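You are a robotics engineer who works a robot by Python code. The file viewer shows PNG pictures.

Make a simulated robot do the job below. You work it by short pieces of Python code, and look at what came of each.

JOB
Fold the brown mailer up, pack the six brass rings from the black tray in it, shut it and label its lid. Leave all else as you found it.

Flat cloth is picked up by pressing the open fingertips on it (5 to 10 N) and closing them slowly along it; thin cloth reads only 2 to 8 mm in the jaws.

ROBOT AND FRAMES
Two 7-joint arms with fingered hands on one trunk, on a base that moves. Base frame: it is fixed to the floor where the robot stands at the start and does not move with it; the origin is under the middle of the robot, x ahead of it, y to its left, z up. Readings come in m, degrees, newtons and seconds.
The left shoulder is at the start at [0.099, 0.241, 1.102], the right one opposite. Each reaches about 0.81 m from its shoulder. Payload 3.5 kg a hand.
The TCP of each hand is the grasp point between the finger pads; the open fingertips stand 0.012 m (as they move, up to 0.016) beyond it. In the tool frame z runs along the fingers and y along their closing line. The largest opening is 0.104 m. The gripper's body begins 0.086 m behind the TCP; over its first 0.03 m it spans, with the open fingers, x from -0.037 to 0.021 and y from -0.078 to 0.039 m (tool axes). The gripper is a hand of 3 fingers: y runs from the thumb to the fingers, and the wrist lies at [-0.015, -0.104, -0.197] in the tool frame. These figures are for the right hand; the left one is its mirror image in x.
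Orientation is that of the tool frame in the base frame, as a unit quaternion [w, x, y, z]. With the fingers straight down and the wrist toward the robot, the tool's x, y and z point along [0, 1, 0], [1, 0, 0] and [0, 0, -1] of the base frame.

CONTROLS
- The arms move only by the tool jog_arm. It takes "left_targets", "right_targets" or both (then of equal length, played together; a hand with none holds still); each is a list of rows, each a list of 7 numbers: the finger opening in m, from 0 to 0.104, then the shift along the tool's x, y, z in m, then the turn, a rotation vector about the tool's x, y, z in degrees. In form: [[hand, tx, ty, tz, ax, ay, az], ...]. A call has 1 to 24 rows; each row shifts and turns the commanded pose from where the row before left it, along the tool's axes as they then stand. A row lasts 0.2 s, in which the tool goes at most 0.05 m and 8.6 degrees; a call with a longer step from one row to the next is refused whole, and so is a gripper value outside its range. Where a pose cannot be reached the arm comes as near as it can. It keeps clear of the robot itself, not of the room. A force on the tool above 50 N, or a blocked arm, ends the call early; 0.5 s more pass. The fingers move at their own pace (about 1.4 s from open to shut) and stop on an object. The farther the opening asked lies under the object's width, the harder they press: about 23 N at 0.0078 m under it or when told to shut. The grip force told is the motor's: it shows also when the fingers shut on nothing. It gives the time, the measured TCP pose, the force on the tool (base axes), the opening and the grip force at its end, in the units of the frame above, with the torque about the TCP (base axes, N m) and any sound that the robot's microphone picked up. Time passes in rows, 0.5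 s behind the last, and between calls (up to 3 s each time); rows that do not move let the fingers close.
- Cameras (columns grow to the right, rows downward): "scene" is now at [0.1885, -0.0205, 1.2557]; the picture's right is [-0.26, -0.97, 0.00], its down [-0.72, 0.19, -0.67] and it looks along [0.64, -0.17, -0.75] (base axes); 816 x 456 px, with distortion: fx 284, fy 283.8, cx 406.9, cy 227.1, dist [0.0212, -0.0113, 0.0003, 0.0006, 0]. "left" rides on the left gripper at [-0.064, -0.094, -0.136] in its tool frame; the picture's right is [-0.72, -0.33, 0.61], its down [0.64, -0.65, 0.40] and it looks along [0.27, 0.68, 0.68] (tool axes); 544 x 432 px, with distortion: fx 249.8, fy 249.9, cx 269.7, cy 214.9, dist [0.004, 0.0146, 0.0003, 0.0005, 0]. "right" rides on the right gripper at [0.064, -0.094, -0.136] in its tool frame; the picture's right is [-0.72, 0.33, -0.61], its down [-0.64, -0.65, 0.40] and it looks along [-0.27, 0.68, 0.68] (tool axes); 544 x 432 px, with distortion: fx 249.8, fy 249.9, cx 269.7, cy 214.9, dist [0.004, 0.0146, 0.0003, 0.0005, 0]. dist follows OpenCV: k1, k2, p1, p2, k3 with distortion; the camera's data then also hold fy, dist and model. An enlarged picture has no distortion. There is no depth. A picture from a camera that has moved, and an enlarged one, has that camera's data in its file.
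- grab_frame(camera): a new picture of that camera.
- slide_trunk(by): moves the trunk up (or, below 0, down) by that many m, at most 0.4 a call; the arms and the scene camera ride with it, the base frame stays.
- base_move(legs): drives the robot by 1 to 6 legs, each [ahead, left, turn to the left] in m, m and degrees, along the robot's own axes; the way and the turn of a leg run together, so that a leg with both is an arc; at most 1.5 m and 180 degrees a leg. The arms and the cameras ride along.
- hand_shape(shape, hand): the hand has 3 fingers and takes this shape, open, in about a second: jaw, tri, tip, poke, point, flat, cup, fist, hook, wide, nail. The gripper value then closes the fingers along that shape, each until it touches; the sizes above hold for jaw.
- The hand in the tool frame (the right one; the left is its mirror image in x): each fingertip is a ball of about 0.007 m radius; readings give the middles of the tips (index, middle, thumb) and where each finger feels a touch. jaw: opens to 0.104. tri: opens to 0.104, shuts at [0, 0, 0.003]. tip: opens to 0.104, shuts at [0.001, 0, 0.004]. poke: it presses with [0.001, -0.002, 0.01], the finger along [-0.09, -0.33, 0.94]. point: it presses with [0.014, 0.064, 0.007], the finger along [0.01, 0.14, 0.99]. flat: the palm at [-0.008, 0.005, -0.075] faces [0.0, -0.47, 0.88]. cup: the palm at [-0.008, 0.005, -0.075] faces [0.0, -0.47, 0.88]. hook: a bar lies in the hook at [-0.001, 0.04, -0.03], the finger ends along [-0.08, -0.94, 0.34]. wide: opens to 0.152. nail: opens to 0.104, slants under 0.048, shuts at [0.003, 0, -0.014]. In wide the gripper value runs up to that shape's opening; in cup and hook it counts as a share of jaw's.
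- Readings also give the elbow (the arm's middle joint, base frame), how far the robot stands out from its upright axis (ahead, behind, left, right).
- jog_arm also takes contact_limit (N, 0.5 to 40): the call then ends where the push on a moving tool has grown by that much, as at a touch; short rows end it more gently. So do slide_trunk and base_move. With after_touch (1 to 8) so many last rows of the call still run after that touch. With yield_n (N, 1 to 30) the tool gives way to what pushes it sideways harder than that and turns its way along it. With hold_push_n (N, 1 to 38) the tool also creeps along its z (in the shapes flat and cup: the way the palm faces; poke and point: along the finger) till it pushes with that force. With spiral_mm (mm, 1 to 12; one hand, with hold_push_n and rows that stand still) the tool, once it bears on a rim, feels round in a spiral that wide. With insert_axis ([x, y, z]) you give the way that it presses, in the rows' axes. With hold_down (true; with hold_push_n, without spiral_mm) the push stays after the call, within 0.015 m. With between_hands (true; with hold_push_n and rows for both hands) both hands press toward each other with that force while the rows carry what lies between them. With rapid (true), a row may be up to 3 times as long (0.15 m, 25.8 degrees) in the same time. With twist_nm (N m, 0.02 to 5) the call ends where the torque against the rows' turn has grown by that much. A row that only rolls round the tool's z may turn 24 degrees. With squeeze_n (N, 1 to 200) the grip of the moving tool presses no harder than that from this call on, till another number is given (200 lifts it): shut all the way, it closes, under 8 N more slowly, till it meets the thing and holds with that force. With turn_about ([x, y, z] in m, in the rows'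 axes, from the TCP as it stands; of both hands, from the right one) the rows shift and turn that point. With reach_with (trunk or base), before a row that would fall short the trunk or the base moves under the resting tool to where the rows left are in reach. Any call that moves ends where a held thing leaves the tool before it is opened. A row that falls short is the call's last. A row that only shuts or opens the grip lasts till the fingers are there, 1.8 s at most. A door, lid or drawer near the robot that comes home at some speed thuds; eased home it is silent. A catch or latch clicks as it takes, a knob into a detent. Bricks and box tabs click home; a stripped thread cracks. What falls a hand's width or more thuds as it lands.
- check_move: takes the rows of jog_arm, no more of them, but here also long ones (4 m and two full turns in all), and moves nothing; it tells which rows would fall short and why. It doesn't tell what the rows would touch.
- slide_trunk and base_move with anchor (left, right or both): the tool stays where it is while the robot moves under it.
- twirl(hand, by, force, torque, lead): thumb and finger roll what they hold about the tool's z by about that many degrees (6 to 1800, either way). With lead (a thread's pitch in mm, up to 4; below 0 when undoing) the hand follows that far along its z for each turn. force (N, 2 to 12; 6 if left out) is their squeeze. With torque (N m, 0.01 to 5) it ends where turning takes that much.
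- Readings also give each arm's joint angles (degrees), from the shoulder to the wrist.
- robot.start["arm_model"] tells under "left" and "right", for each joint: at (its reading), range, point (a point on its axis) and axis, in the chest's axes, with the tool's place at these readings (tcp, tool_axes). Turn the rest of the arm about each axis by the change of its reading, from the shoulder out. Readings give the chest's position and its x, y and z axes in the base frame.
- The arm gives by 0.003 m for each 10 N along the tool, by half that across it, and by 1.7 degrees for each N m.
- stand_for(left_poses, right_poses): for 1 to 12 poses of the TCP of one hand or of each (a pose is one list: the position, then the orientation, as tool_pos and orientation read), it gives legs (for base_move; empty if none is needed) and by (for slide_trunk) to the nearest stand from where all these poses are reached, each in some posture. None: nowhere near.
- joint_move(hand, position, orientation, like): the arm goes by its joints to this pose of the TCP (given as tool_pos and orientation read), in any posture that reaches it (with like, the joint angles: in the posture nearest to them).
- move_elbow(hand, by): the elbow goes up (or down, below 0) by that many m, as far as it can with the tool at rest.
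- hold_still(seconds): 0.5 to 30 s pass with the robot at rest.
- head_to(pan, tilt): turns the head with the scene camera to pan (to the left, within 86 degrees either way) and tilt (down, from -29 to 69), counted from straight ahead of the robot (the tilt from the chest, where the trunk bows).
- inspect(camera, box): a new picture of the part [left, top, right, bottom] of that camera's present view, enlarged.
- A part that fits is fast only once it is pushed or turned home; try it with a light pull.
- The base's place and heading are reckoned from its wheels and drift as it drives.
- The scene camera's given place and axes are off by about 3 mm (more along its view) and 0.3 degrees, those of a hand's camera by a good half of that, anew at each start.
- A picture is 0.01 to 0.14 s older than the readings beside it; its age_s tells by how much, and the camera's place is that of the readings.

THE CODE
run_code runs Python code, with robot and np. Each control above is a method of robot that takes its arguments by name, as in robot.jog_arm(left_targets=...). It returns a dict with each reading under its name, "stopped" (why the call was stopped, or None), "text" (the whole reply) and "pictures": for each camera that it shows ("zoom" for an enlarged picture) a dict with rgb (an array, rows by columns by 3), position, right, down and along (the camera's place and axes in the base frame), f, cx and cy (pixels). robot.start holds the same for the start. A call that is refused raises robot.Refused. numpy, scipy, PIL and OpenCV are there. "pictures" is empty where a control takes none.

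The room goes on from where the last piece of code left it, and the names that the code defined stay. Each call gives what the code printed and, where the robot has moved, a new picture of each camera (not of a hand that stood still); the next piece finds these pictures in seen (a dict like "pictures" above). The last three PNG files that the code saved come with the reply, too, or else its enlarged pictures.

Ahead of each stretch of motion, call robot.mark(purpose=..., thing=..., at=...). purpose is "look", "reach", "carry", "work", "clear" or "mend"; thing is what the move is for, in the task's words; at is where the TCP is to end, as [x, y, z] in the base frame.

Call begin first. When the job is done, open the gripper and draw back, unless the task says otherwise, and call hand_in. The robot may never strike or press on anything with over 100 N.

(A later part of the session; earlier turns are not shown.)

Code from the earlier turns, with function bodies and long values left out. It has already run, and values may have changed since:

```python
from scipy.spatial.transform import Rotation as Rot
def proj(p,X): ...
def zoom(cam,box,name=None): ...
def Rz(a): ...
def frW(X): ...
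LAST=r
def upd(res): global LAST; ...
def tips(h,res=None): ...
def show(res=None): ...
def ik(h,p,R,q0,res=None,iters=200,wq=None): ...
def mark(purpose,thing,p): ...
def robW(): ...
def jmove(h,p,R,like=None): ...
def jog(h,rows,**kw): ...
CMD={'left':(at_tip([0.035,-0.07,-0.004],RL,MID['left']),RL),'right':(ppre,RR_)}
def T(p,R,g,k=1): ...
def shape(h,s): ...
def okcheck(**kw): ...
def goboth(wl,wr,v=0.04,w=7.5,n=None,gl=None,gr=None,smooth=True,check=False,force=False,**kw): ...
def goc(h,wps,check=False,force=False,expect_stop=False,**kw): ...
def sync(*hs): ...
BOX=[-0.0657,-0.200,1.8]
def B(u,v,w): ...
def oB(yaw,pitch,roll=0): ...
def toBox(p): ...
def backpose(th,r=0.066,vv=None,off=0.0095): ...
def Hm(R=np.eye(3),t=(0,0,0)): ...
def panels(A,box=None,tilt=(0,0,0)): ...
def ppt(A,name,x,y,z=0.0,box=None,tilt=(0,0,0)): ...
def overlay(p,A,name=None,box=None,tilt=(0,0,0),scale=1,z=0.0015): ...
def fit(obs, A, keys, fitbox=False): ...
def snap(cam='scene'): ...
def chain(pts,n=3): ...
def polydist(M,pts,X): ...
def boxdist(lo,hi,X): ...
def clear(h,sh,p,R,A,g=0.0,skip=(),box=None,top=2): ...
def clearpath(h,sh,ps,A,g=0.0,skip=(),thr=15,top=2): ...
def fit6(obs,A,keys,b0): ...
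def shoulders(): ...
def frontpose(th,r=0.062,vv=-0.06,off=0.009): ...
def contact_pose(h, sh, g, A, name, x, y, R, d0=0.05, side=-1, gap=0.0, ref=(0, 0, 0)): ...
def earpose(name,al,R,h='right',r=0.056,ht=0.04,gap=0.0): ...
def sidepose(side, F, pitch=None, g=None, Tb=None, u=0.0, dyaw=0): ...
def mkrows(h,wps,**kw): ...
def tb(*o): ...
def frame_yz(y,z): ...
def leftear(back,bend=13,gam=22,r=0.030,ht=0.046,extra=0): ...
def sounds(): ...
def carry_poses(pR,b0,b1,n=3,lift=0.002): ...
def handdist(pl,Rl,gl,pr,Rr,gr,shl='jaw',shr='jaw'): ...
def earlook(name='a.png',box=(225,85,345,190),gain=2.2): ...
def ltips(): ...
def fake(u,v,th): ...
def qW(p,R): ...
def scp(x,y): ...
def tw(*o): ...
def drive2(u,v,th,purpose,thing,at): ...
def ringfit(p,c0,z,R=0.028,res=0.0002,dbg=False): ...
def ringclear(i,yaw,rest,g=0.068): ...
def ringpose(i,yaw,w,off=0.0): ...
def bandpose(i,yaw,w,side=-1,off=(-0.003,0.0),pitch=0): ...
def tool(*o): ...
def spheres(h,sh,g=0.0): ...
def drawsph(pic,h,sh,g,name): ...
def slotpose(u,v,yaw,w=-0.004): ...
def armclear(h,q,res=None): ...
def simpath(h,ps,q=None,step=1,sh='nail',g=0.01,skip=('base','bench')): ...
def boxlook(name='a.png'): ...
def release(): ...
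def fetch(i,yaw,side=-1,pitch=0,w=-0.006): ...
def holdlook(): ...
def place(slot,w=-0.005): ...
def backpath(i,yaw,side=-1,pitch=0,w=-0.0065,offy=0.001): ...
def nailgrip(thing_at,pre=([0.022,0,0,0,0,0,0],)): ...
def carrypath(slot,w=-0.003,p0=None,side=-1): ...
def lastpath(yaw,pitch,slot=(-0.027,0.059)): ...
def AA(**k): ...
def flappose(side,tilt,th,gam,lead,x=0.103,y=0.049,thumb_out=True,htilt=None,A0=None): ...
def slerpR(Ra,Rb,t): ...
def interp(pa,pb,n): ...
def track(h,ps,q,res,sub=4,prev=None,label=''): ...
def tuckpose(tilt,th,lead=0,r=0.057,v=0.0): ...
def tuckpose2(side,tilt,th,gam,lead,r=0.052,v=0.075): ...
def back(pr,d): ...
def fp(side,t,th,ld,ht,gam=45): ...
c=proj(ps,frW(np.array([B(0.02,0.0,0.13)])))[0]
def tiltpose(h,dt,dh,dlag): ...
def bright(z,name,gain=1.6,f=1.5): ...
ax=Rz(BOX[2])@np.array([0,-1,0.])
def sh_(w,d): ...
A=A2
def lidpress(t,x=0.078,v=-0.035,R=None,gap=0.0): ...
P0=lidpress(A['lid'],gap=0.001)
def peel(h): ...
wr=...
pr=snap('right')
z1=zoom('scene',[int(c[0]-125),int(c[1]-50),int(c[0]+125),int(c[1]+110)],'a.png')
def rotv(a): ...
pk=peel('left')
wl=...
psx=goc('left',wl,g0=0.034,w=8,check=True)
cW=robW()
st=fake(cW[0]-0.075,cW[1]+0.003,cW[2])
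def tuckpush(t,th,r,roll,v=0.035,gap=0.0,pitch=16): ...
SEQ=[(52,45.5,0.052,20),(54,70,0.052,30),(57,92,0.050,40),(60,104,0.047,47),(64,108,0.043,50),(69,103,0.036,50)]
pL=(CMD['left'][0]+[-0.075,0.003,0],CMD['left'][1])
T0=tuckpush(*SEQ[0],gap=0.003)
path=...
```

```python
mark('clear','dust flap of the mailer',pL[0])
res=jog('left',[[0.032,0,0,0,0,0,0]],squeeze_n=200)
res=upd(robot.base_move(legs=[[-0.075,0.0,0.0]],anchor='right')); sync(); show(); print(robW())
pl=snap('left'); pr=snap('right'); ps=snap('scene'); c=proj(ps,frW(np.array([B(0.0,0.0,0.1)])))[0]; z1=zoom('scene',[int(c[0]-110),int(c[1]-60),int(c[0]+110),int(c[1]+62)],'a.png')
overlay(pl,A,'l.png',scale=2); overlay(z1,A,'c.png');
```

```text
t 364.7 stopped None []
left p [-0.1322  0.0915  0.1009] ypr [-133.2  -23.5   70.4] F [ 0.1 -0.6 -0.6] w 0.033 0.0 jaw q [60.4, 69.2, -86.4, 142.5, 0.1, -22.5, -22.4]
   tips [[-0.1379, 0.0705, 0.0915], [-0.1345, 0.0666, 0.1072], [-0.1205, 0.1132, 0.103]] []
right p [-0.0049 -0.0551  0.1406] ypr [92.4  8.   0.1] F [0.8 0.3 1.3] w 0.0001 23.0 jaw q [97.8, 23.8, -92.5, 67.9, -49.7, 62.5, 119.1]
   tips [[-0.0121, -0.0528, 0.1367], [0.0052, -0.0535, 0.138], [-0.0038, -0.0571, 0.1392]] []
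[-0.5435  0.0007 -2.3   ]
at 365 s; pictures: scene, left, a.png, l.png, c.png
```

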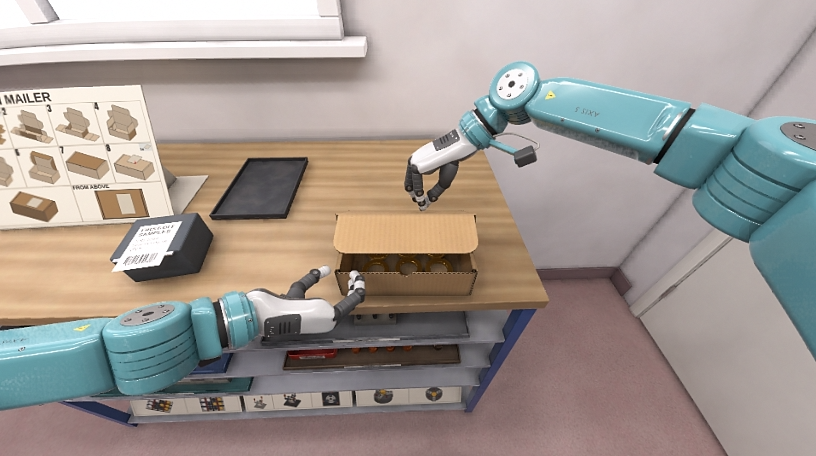

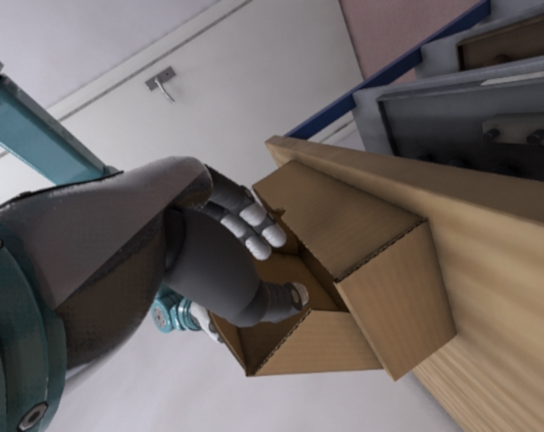

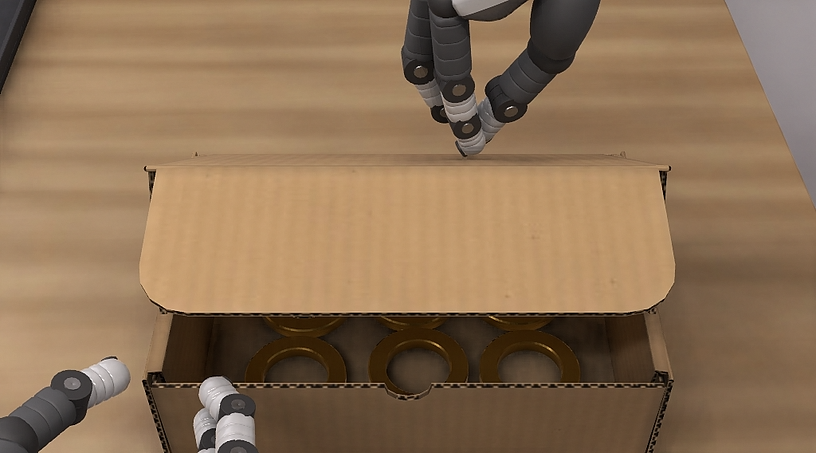

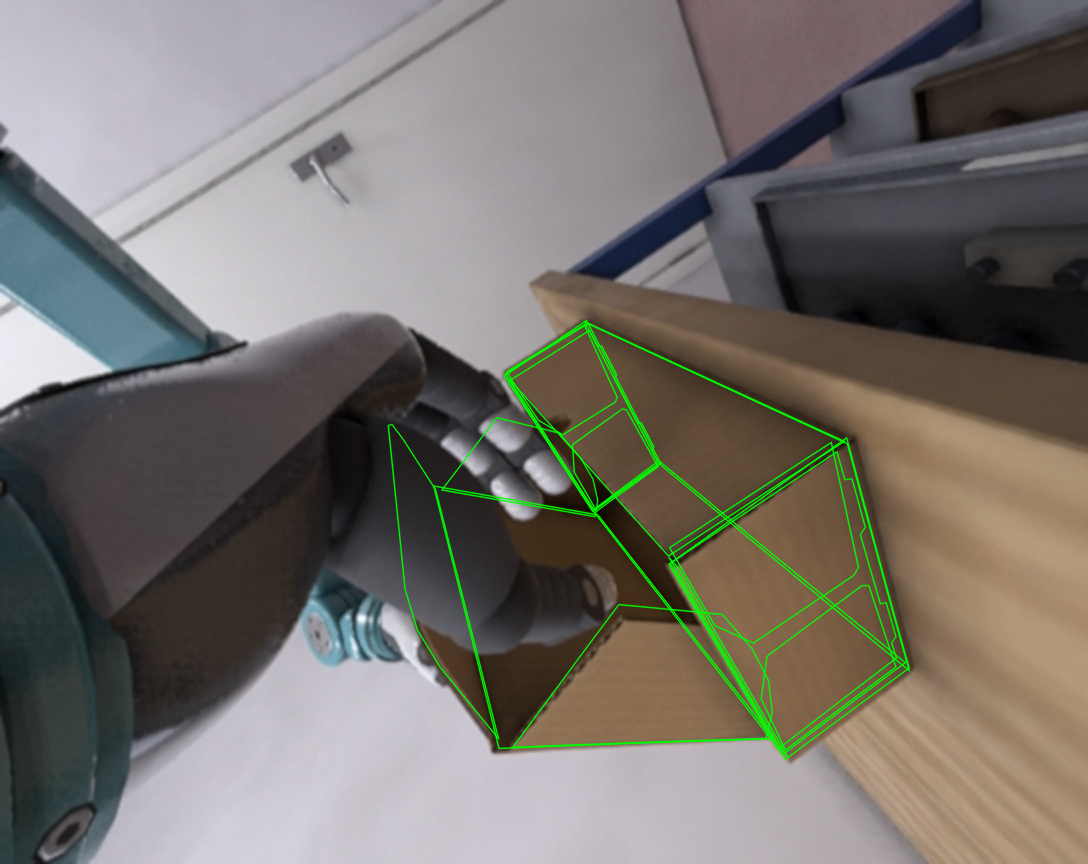

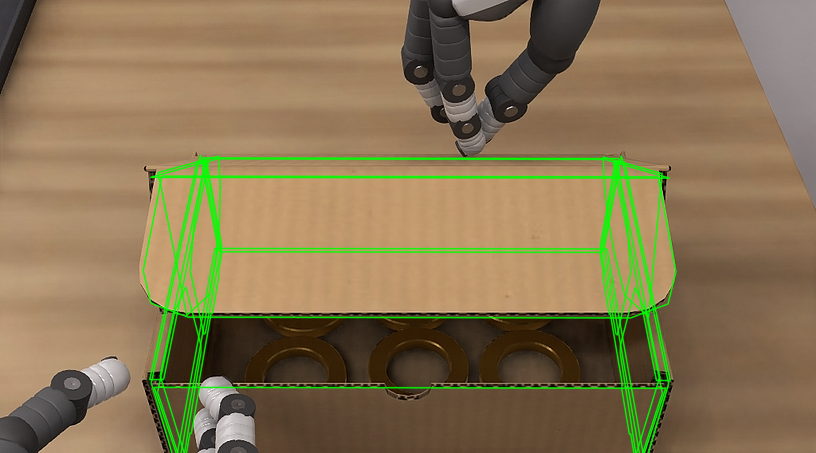

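```python
obs=[(z1,143,381,'sL',-0.08,0.078,-0.0015),(z1,673,381,'sR',-0.08,-0.078,-0.0015),(z1,408,385,'front',-0.077,0,0),
     (z1,145,169,'lid',0.1535,0.1115,0),(z1,671,168,'lid',0.1535,-0.1115,0),(z1,185,314,'tuck',0.072,0.086,0),(z1,630,314,'tuck',0.072,-0.086,0),
     (pl,395,380,'sL',0.0795,0.078,-0.0015),(pl,247,376,'lid',0.1535,0.1115,-0.0015),(pl,427,219,'sL',-0.08,0,-0.0015),(pl,456,333,'sL',0.0795,0,-0.0015),(pl,311,309,'dL',0.1225,0.0685,0),(pl,293,160,'sR',-0.08,0,-0.0015)]
A2,bx=fit(obs,A,['lid','tuck','dL','front'],fitbox=True); A=A2; BOX[:]=bx; ax=Rz(BOX[2])@np.array([0,-1,0.])
SEQ[0]=(A['lid'],A['tuck'],0.052,20); T0=tuckpush(*SEQ[0],gap=0.003); pL=CMD['left']
wl=[T(pL[0]+[-0.008,0.035,0.035],slerpR(pL[1],T0[1],0.35),0.015),T(B(-0.107,0.135,0.195),slerpR(pL[1],T0[1],0.75),0),T(T0[0]+[0,0.02,0.02],T0[1],0),T(T0[0],T0[1],0,1.8)]
psx=goc('left',wl,g0=0.032,check=True); simpath('left',psx,sh='jaw',g=0.015)
```

```text
{'lid': 51.3, 'tuck': 48.3, 'dL': 90.6, 'front': 89.0, 'u_mm': -29.0, 'v_mm': -20.1, 'ang': -2.5} res [0.5, 2.0, 0.9, 2.3, 0.7, 0.0, 4.0, 0.3, -3.0, 1.5, 2.1, -0.6, -0.9, -0.4, -0.2, 2.6, -0.0, 2.7, -0.2, 0.8, 1.5, 3.3, 0.2, -0.1, -0.9, -0.6]
CHECK: left hand would fall short: row 2 (row 2: joint 4 at its end (1 is at the shoulder); short by 0.02 m and 7.0 degrees; another posture of the arm reaches the last pose; with reach_with the robot looks for a place from which the rows are in reach)
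left fingertips at the last pose, as now bent (base frame): [[0.541, -0.34, 1.088], [0.557, -0.343, 1.094], [0.559, -0.296, 1.079]]
9 rows False
0 [-0.137  0.111  0.112] [ 71.  74. -92. 144.  17. -19. -26.] 0.0 [-0.36  0.52  0.27] [(180, 'tuck'), (207, 'dispenser')] [(33, 'tuck', 'mid')]
1 [-0.14   0.124  0.126] [  88.   77. -103.  144.   40.  -17.  -36.] 0.001 [-0.37  0.52  0.3 ] [(192, 'tuck'), (212, 'dispenser')] [(26, 'tuck', 'mid')]
2 [-0.14   0.126  0.142] [  99.   78. -107.  143.   63.  -20.  -45.] 0.0 [-0.37  0.52  0.32] [(199, 'tuck'), (223, 'dispenser')] [(18, 'tuck', 'mid')]
3 [-0.137  0.125  0.164] [ 106.   76. -105.  141.   84.  -24.  -52.] 0.0 [-0.36  0.52  0.33] [(206, 'tuck'), (229, 'lid')] [(15, 'tuck', 'mid')]
4 [-0.133  0.122  0.185] [ 110.   73. -103.  137.   99.  -29.  -54.] 0.0 [-0.35  0.52  0.34] [(215, 'tuck'), (232, 'lid')] [(22, 'tuck', 'idx')]
5 [-0.129  0.115  0.196] [ 111.   70. -101.  132.  108.  -33.  -53.] 0.0 [-0.34  0.51  0.35] [(215, 'tuck'), (228, 'lid')] [(24, 'tuck', 'idx')]
6 [-0.124  0.069  0.201] [ 113.   59. -101.  128.  107.  -32.  -41.] 0.0 [-0.29  0.48  0.36] [(189, 'tuck'), (199, 'lid')] [(20, 'tuck', 'thumb')]
7 [-0.122  0.035  0.2  ] [ 113.   52. -102.  124.  107.  -30.  -34.] 0.0 [-0.26  0.45  0.37] [(171, 'tuck'), (179, 'lid')] [(20, 'tuck', 'thumb')]
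8 [-0.122  0.021  0.182] [ 112.   49. -104.  124.  101.  -27.  -29.] 0.0 [-0.25  0.44  0.37] [(148, 'tuck'), (158, 'lid')] [(1, 'tuck', 'thumb')]
at 365 s; pictures: scene
```

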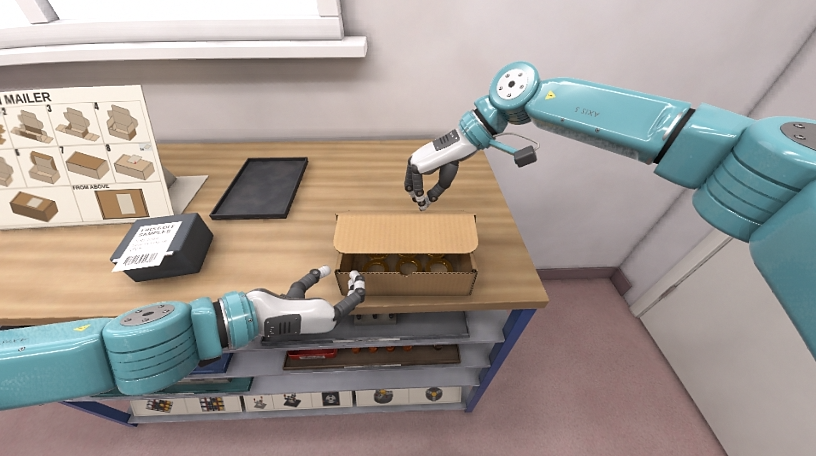

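```python
wl=[T(pL[0]+[0.004,0.042,0.025],slerpR(pL[1],T0[1],0.45),0.015),T(B(-0.103,0.14,0.19),slerpR(pL[1],T0[1],0.8),0),T(T0[0]+[0,0.02,0.022],T0[1],0),T(T0[0]+[0,0,0.002],T0[1],0,1.8)]
psx=goc('left',wl,g0=0.032,check=True); print([clear('left','jaw',p,R,A,0.02,top=1)[0][0] for p,R in psx])
mark('reach','tuck flap of the mailer',T0[0])
res=goc('left',wl,g0=0.032); show()
WL=[T(*tuckpush(*s)[:2],0) for s in [(52.5,58,0.052,25),SEQ[1],SEQ[2]]]; WR=[T(*lidpress(t),0) for t in (52.5,54.5,57.5)]
mark('work','tuck flap of the mailer',WL[-1][0])
res=goboth(WL,WR,gl=0,gr=0,n=8); show()
A1=AA(lid=57,tuck=92); pl=snap('left'); pr=snap('right'); ps=snap('scene'); z1=zoom('scene',[int(c[0]-110),int(c[1]-50),int(c[0]+110),int(c[1]+75)],'a.png')
overlay(pl,A1,'l.png',scale=2); overlay(z1,A1,'c.png');
```

```text
10 rows True
[29, 33, 26, 18, 14, 21, 21, 21, 20, 2]
t 367.2 stopped None []
left p [-0.1251  0.0182  0.1857] ypr [-92.7  16.   20. ] F [ 0.1  0.  -0.8] w 0.0 22.8 jaw q [114.3, 47.9, -107.6, 124.1, 102.2, -24.5, -29.7]
   tips [[-0.1287, 0.0129, 0.1823], [-0.1143, 0.0161, 0.1873], [-0.1228, 0.0203, 0.1825]] []
right p [-0.0048 -0.0554  0.1411] ypr [92.4  8.   0. ] F [ 2.1 -1.   0.5] w 0.0001 22.9 jaw q [97.2, 23.6, -92.6, 67.3, -49.8, 62.4, 118.5]
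   tips [[-0.012, -0.0531, 0.1372], [0.0052, -0.0538, 0.1385], [-0.0037, -0.0573, 0.1397]] []
t 369.2 stopped None []
left p [-0.1177  0.0204  0.1273] ypr [-92.3  16.2  40.1] F [-5.  -0.8  2.1] w 0.0 23.2 jaw q [95.2, 51.6, -102.8, 132.7, 39.4, -24.5, 0.2]
   tips [[-0.1198, 0.0156, 0.1214], [-0.1079, 0.02, 0.1331], [-0.1175, 0.0197, 0.1284]] []
right p [-0.0101 -0.0596  0.1342] ypr [92.4  8.   0. ] F [1.4 1.  1.5] w 0.0001 22.9 jaw q [97.0, 25.2, -92.9, 70.2, -50.4, 61.0, 119.3]
   tips [[-0.0173, -0.0574, 0.1303], [-0.0001, -0.058, 0.1316], [-0.009, -0.0616, 0.1328]] []
at 369 s; pictures: scene, right, left, a.png, l.png, c.png
```

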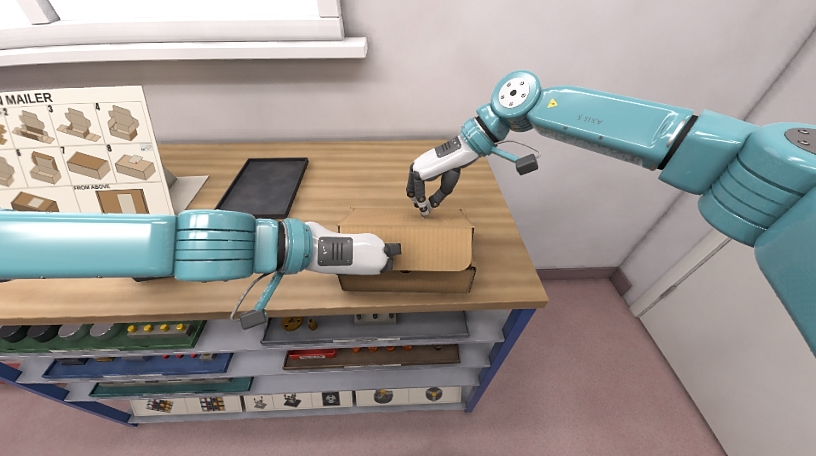

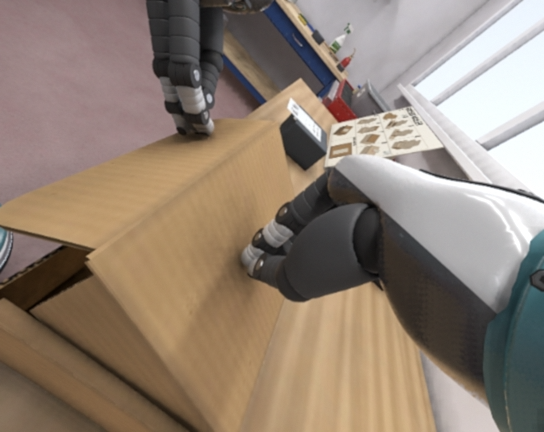

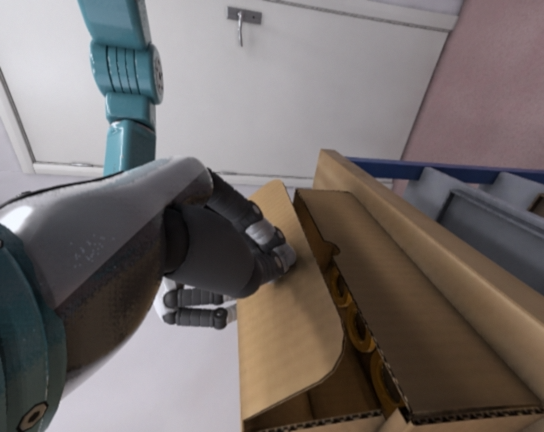

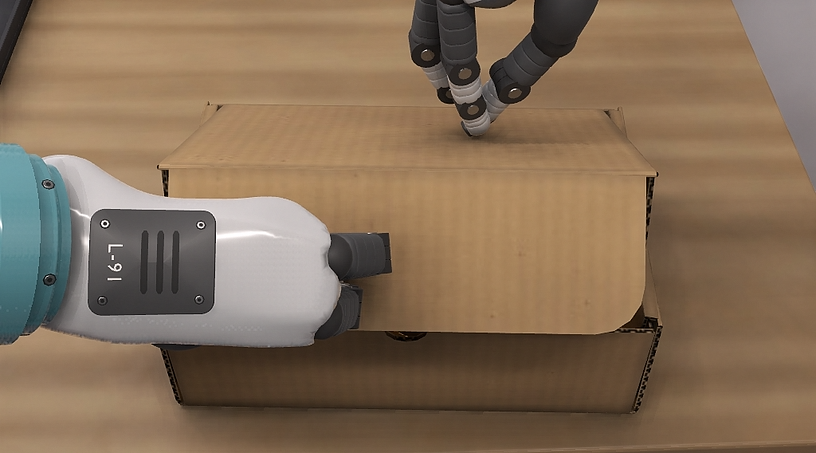

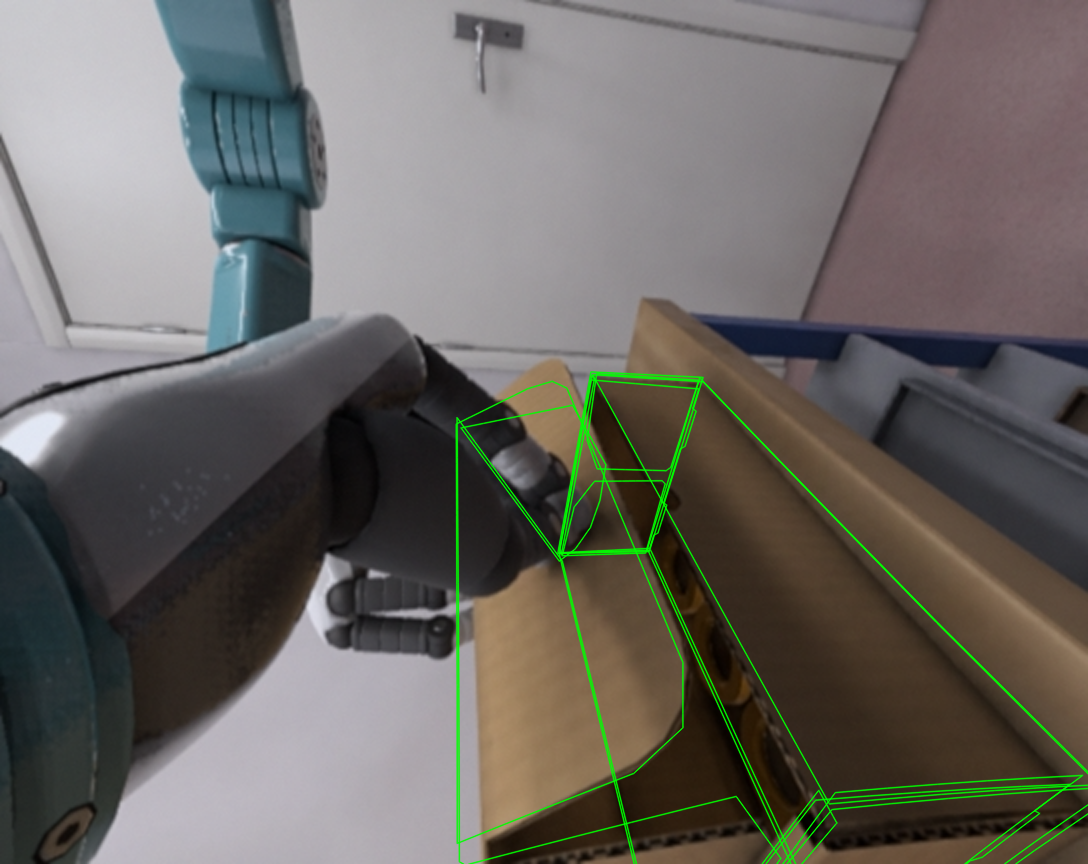

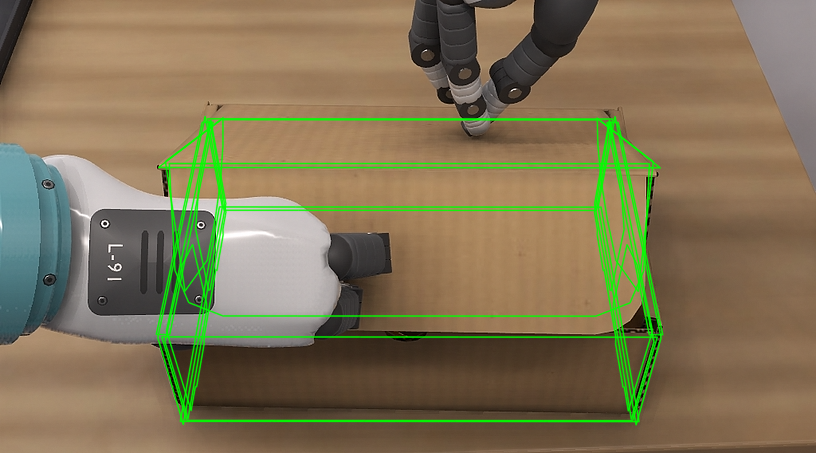

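```python
obs=[(z1,182,406,'sL',-0.08,0.0,-0.0015),(z1,637,412,'sR',-0.08,0.0,-0.0015),(z1,662,328,'sR',-0.08,-0.078,-0.0015),(z1,208,103,'sL',0.0795,0.078,-0.0015),(z1,622,108,'sR',0.0795,-0.078,-0.0015),
     (z1,158,167,'lid',0.1535,0.1115,0),(z1,657,174,'lid',0.1535,-0.1115,0),(z1,590,334,'tuck',0.072,-0.086,0),
     (pl,243,420,'tuck',0.0,0.107,-0.0015),(pl,344,335,'tuck',0.072,0.086,-0.0015),(pl,287,187,'tuck',0.072,-0.086,-0.0015),(pl,350,191,'sR',-0.08,0,-0.0015),(pl,412,418,'sL',-0.08,0.078,-0.0015),(pr,87,258,'lid',0.1535,-0.1115,0)]
A2,bx=fit(obs,A1,['lid','tuck','front'],fitbox=True); _B=list(BOX); BOX[:]=bx; A=A2; ax=Rz(BOX[2])@np.array([0,-1,0.])
overlay(pl,A,'l.png',scale=2); overlay(z1,A,'c.png'); overlay(pr,A,'r.png',scale=2)
def inpanel(P,name,a=None):
    M=panels(a or A)[name][0]; return (np.linalg.inv(M)@np.r_[P,1])[:3].round(4)
print([inpanel(t,'tuck') for t in tips('left')],[inpanel(t,'lid') for t in tips('right')],toBox(ppt(A,'tuck',0.072,0,-0.0015)))
```

```text
{'lid': 60.6, 'tuck': 84.2, 'front': 2256.6, 'u_mm': -21.7, 'v_mm': -21.9, 'ang': -4.0} res [-2.7, 0.7, 1.8, 5.4, 2.0, 2.4, 0.1, 1.1, 2.5, 3.4, 5.2, 1.7, 0.0, 4.0, 3.3, -2.6, -2.5, 1.5, 4.8, -5.7, 0.0, 1.6, -0.6, -0.7, -0.5, 6.4, 7.3, 3.9]
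[array([ 0.0532,  0.0305, -0.0199]), array([ 0.037 ,  0.0357, -0.0174]), array([ 0.0464,  0.0348, -0.0224])] [array([ 0.0905, -0.0351, -0.0111]), array([ 0.0763, -0.0345, -0.0209]), array([ 0.0844, -0.0387, -0.0175])] [-0.0968 -0.      0.0964]
at 369 s; pictures: l.png, c.png, r.png
```

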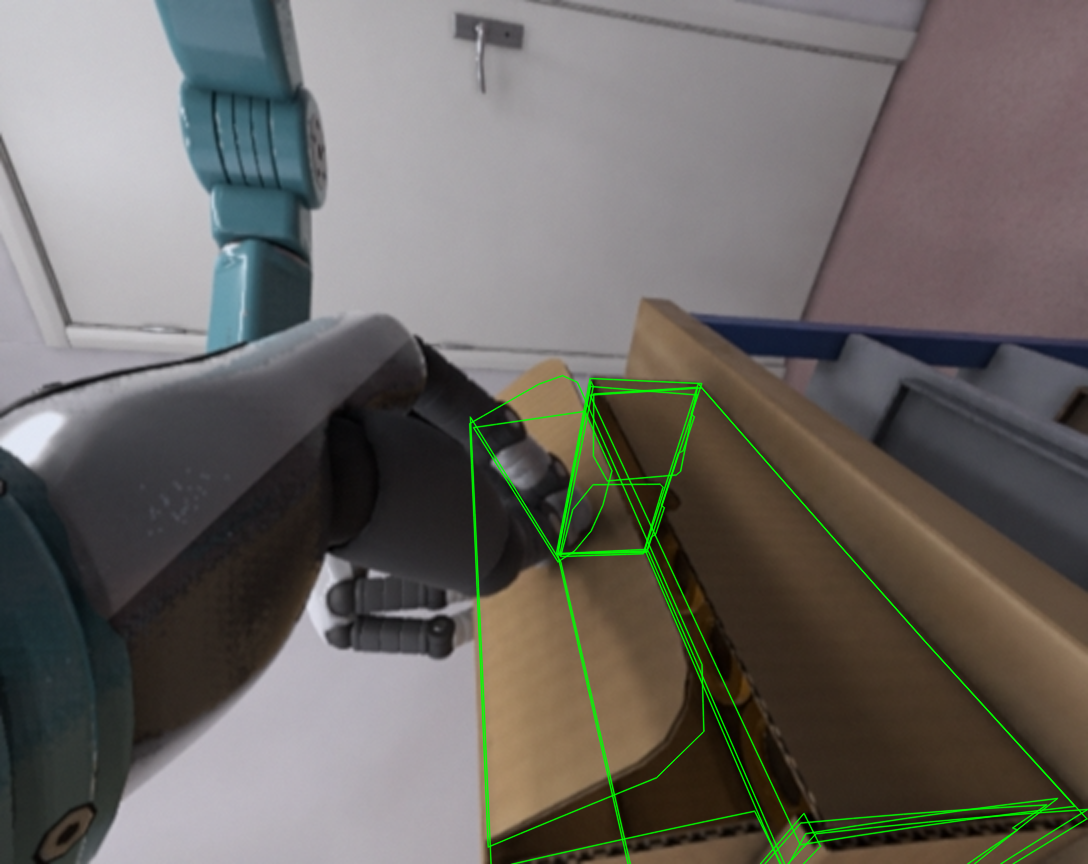

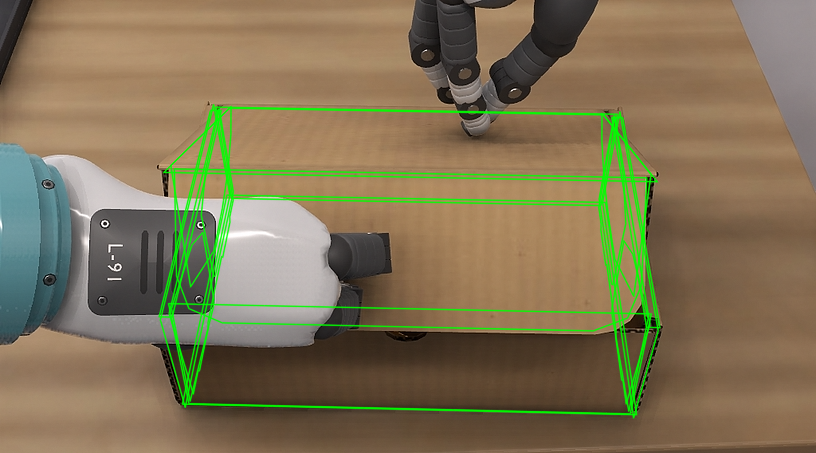

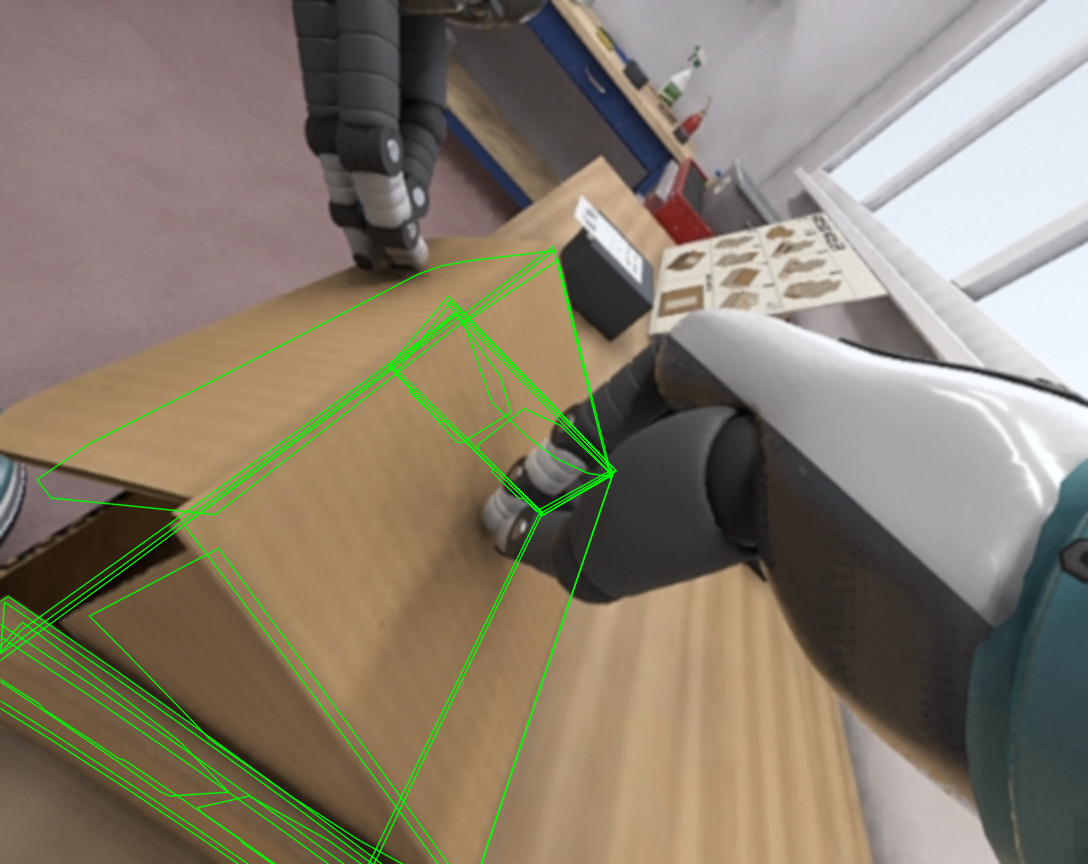

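```python
A['front']=88
print(A, BOX)
import inspect as _i
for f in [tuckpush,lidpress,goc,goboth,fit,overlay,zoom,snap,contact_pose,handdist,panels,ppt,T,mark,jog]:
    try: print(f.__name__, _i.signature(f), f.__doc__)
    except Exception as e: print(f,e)
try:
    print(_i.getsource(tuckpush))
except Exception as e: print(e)
ps=robot.grab_frame(camera='scene')['pictures']['scene']
pl=robot.grab_frame(camera='left')['pictures']['left']
pr=robot.grab_frame(camera='right')['pictures']['right']
from PIL import Image
Image.fromarray(ps['rgb']).resize((1632,912),Image.LANCZOS).save('s.png')
Image.fromarray(pl['rgb']).resize((1088,864),Image.LANCZOS).save('l.png')
Image.fromarray(pr['rgb']).resize((1088,864),Image.LANCZOS).save('r.png')
show()
```

```text
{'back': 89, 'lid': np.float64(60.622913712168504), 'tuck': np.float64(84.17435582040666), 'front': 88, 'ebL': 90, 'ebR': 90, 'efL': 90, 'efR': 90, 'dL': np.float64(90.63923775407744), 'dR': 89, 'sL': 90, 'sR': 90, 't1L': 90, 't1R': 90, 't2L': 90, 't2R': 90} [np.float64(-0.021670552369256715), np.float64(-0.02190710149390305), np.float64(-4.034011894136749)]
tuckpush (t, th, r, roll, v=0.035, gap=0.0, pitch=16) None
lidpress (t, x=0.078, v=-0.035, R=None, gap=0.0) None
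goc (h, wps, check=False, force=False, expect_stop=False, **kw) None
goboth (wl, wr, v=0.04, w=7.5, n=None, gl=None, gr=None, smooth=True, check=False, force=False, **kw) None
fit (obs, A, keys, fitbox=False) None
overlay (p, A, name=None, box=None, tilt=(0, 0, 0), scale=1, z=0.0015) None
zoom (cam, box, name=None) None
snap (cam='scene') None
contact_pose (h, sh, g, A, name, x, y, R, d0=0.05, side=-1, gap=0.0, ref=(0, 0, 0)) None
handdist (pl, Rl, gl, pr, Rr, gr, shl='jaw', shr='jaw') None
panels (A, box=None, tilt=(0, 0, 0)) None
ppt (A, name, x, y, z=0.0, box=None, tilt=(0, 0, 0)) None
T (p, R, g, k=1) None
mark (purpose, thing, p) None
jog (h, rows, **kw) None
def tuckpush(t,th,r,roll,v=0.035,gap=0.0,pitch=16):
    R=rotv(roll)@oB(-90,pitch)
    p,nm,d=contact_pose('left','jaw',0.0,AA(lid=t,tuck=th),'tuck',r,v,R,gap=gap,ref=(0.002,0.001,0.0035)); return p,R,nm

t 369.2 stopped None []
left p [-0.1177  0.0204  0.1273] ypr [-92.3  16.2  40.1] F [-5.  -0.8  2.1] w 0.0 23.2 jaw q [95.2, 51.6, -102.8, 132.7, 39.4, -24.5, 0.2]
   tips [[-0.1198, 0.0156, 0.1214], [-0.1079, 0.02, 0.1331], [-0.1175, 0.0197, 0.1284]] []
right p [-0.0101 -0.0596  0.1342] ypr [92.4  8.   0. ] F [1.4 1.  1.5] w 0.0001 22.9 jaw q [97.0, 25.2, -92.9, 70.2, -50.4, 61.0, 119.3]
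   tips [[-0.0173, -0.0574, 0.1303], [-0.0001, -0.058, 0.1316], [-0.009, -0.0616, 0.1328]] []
at 369 s; pictures: s.png, l.png, r.png
```

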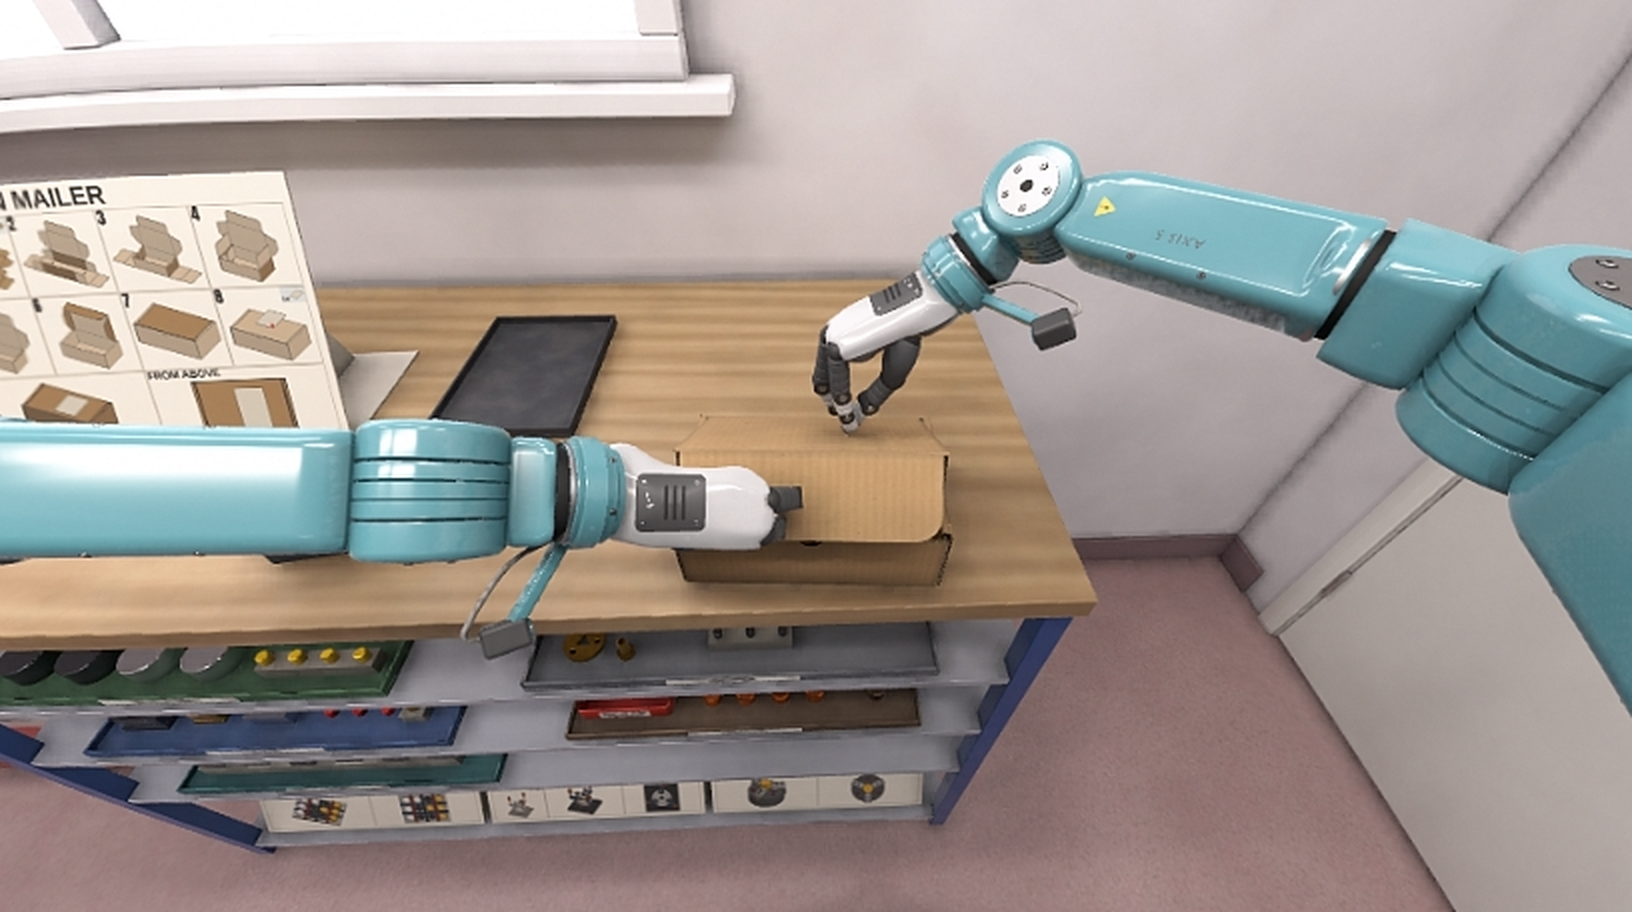

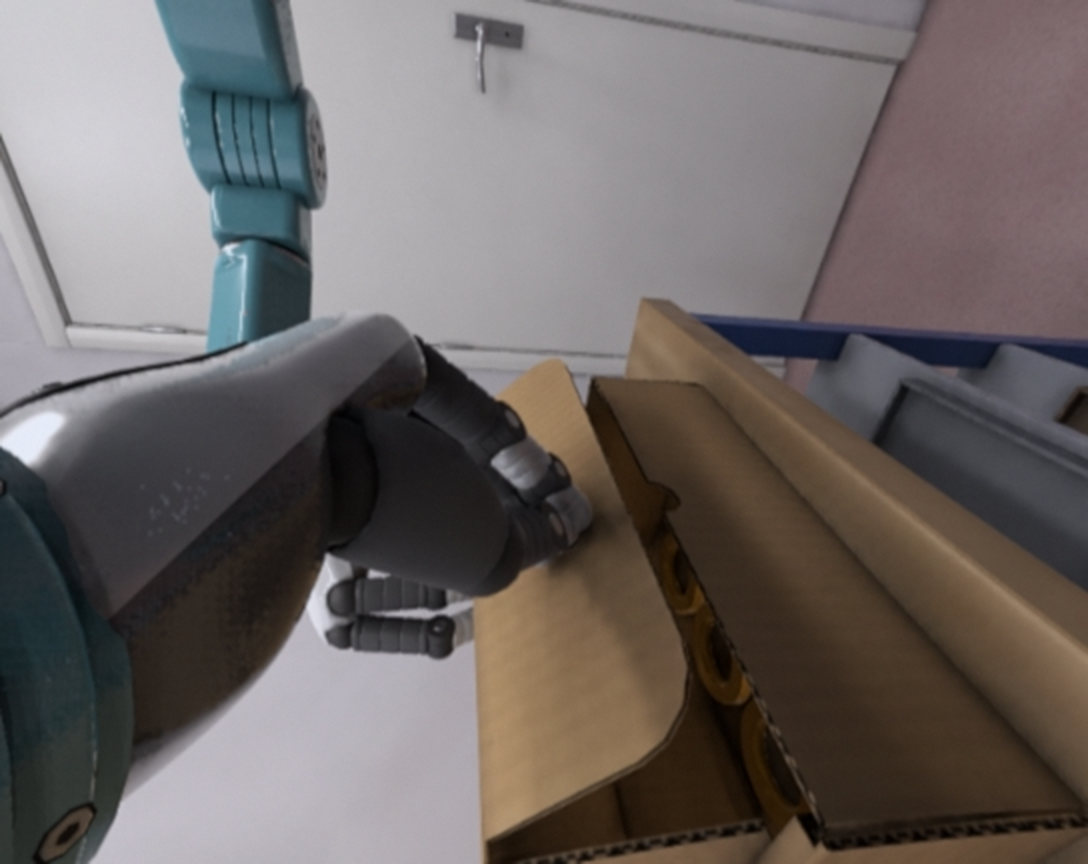

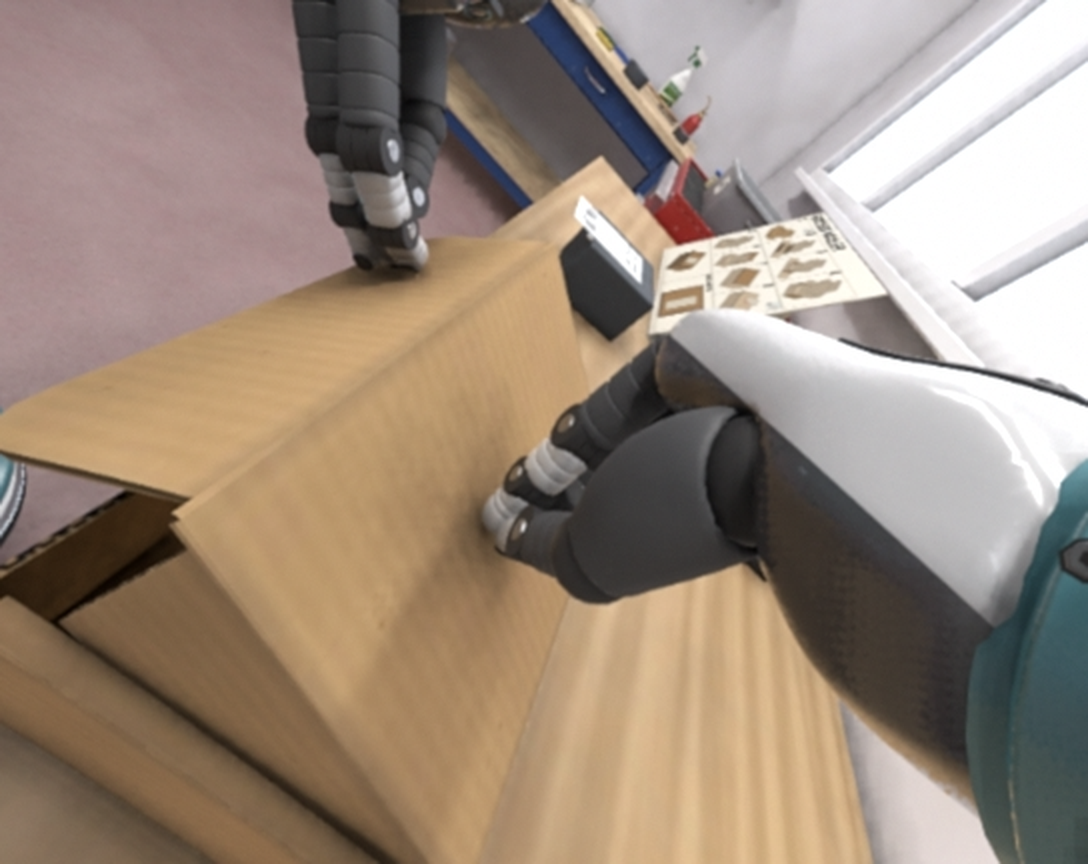

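```python
A['tuck']=77; A['lid']=60.5
overlay(pl,A,'l.png',scale=2); overlay(pr,A,'r.png',scale=2)
z1=zoom('scene',[320,190,500,310]); overlay(z1,A,'s.png',scale=1); print(z1['rgb'].shape)
print([inpanel(t,'tuck') for t in tips('left')], [inpanel(t,'lid') for t in tips('right')])
```

```text
(453, 816, 3)
[array([ 0.0556,  0.0305, -0.0129]), array([ 0.0392,  0.0357, -0.0125]), array([ 0.0492,  0.0348, -0.0162])] [array([ 0.0906, -0.0351, -0.0109]), array([ 0.0764, -0.0345, -0.0208]), array([ 0.0844, -0.0387, -0.0174])]
at 369 s; pictures: l.png, r.png, s.png
```

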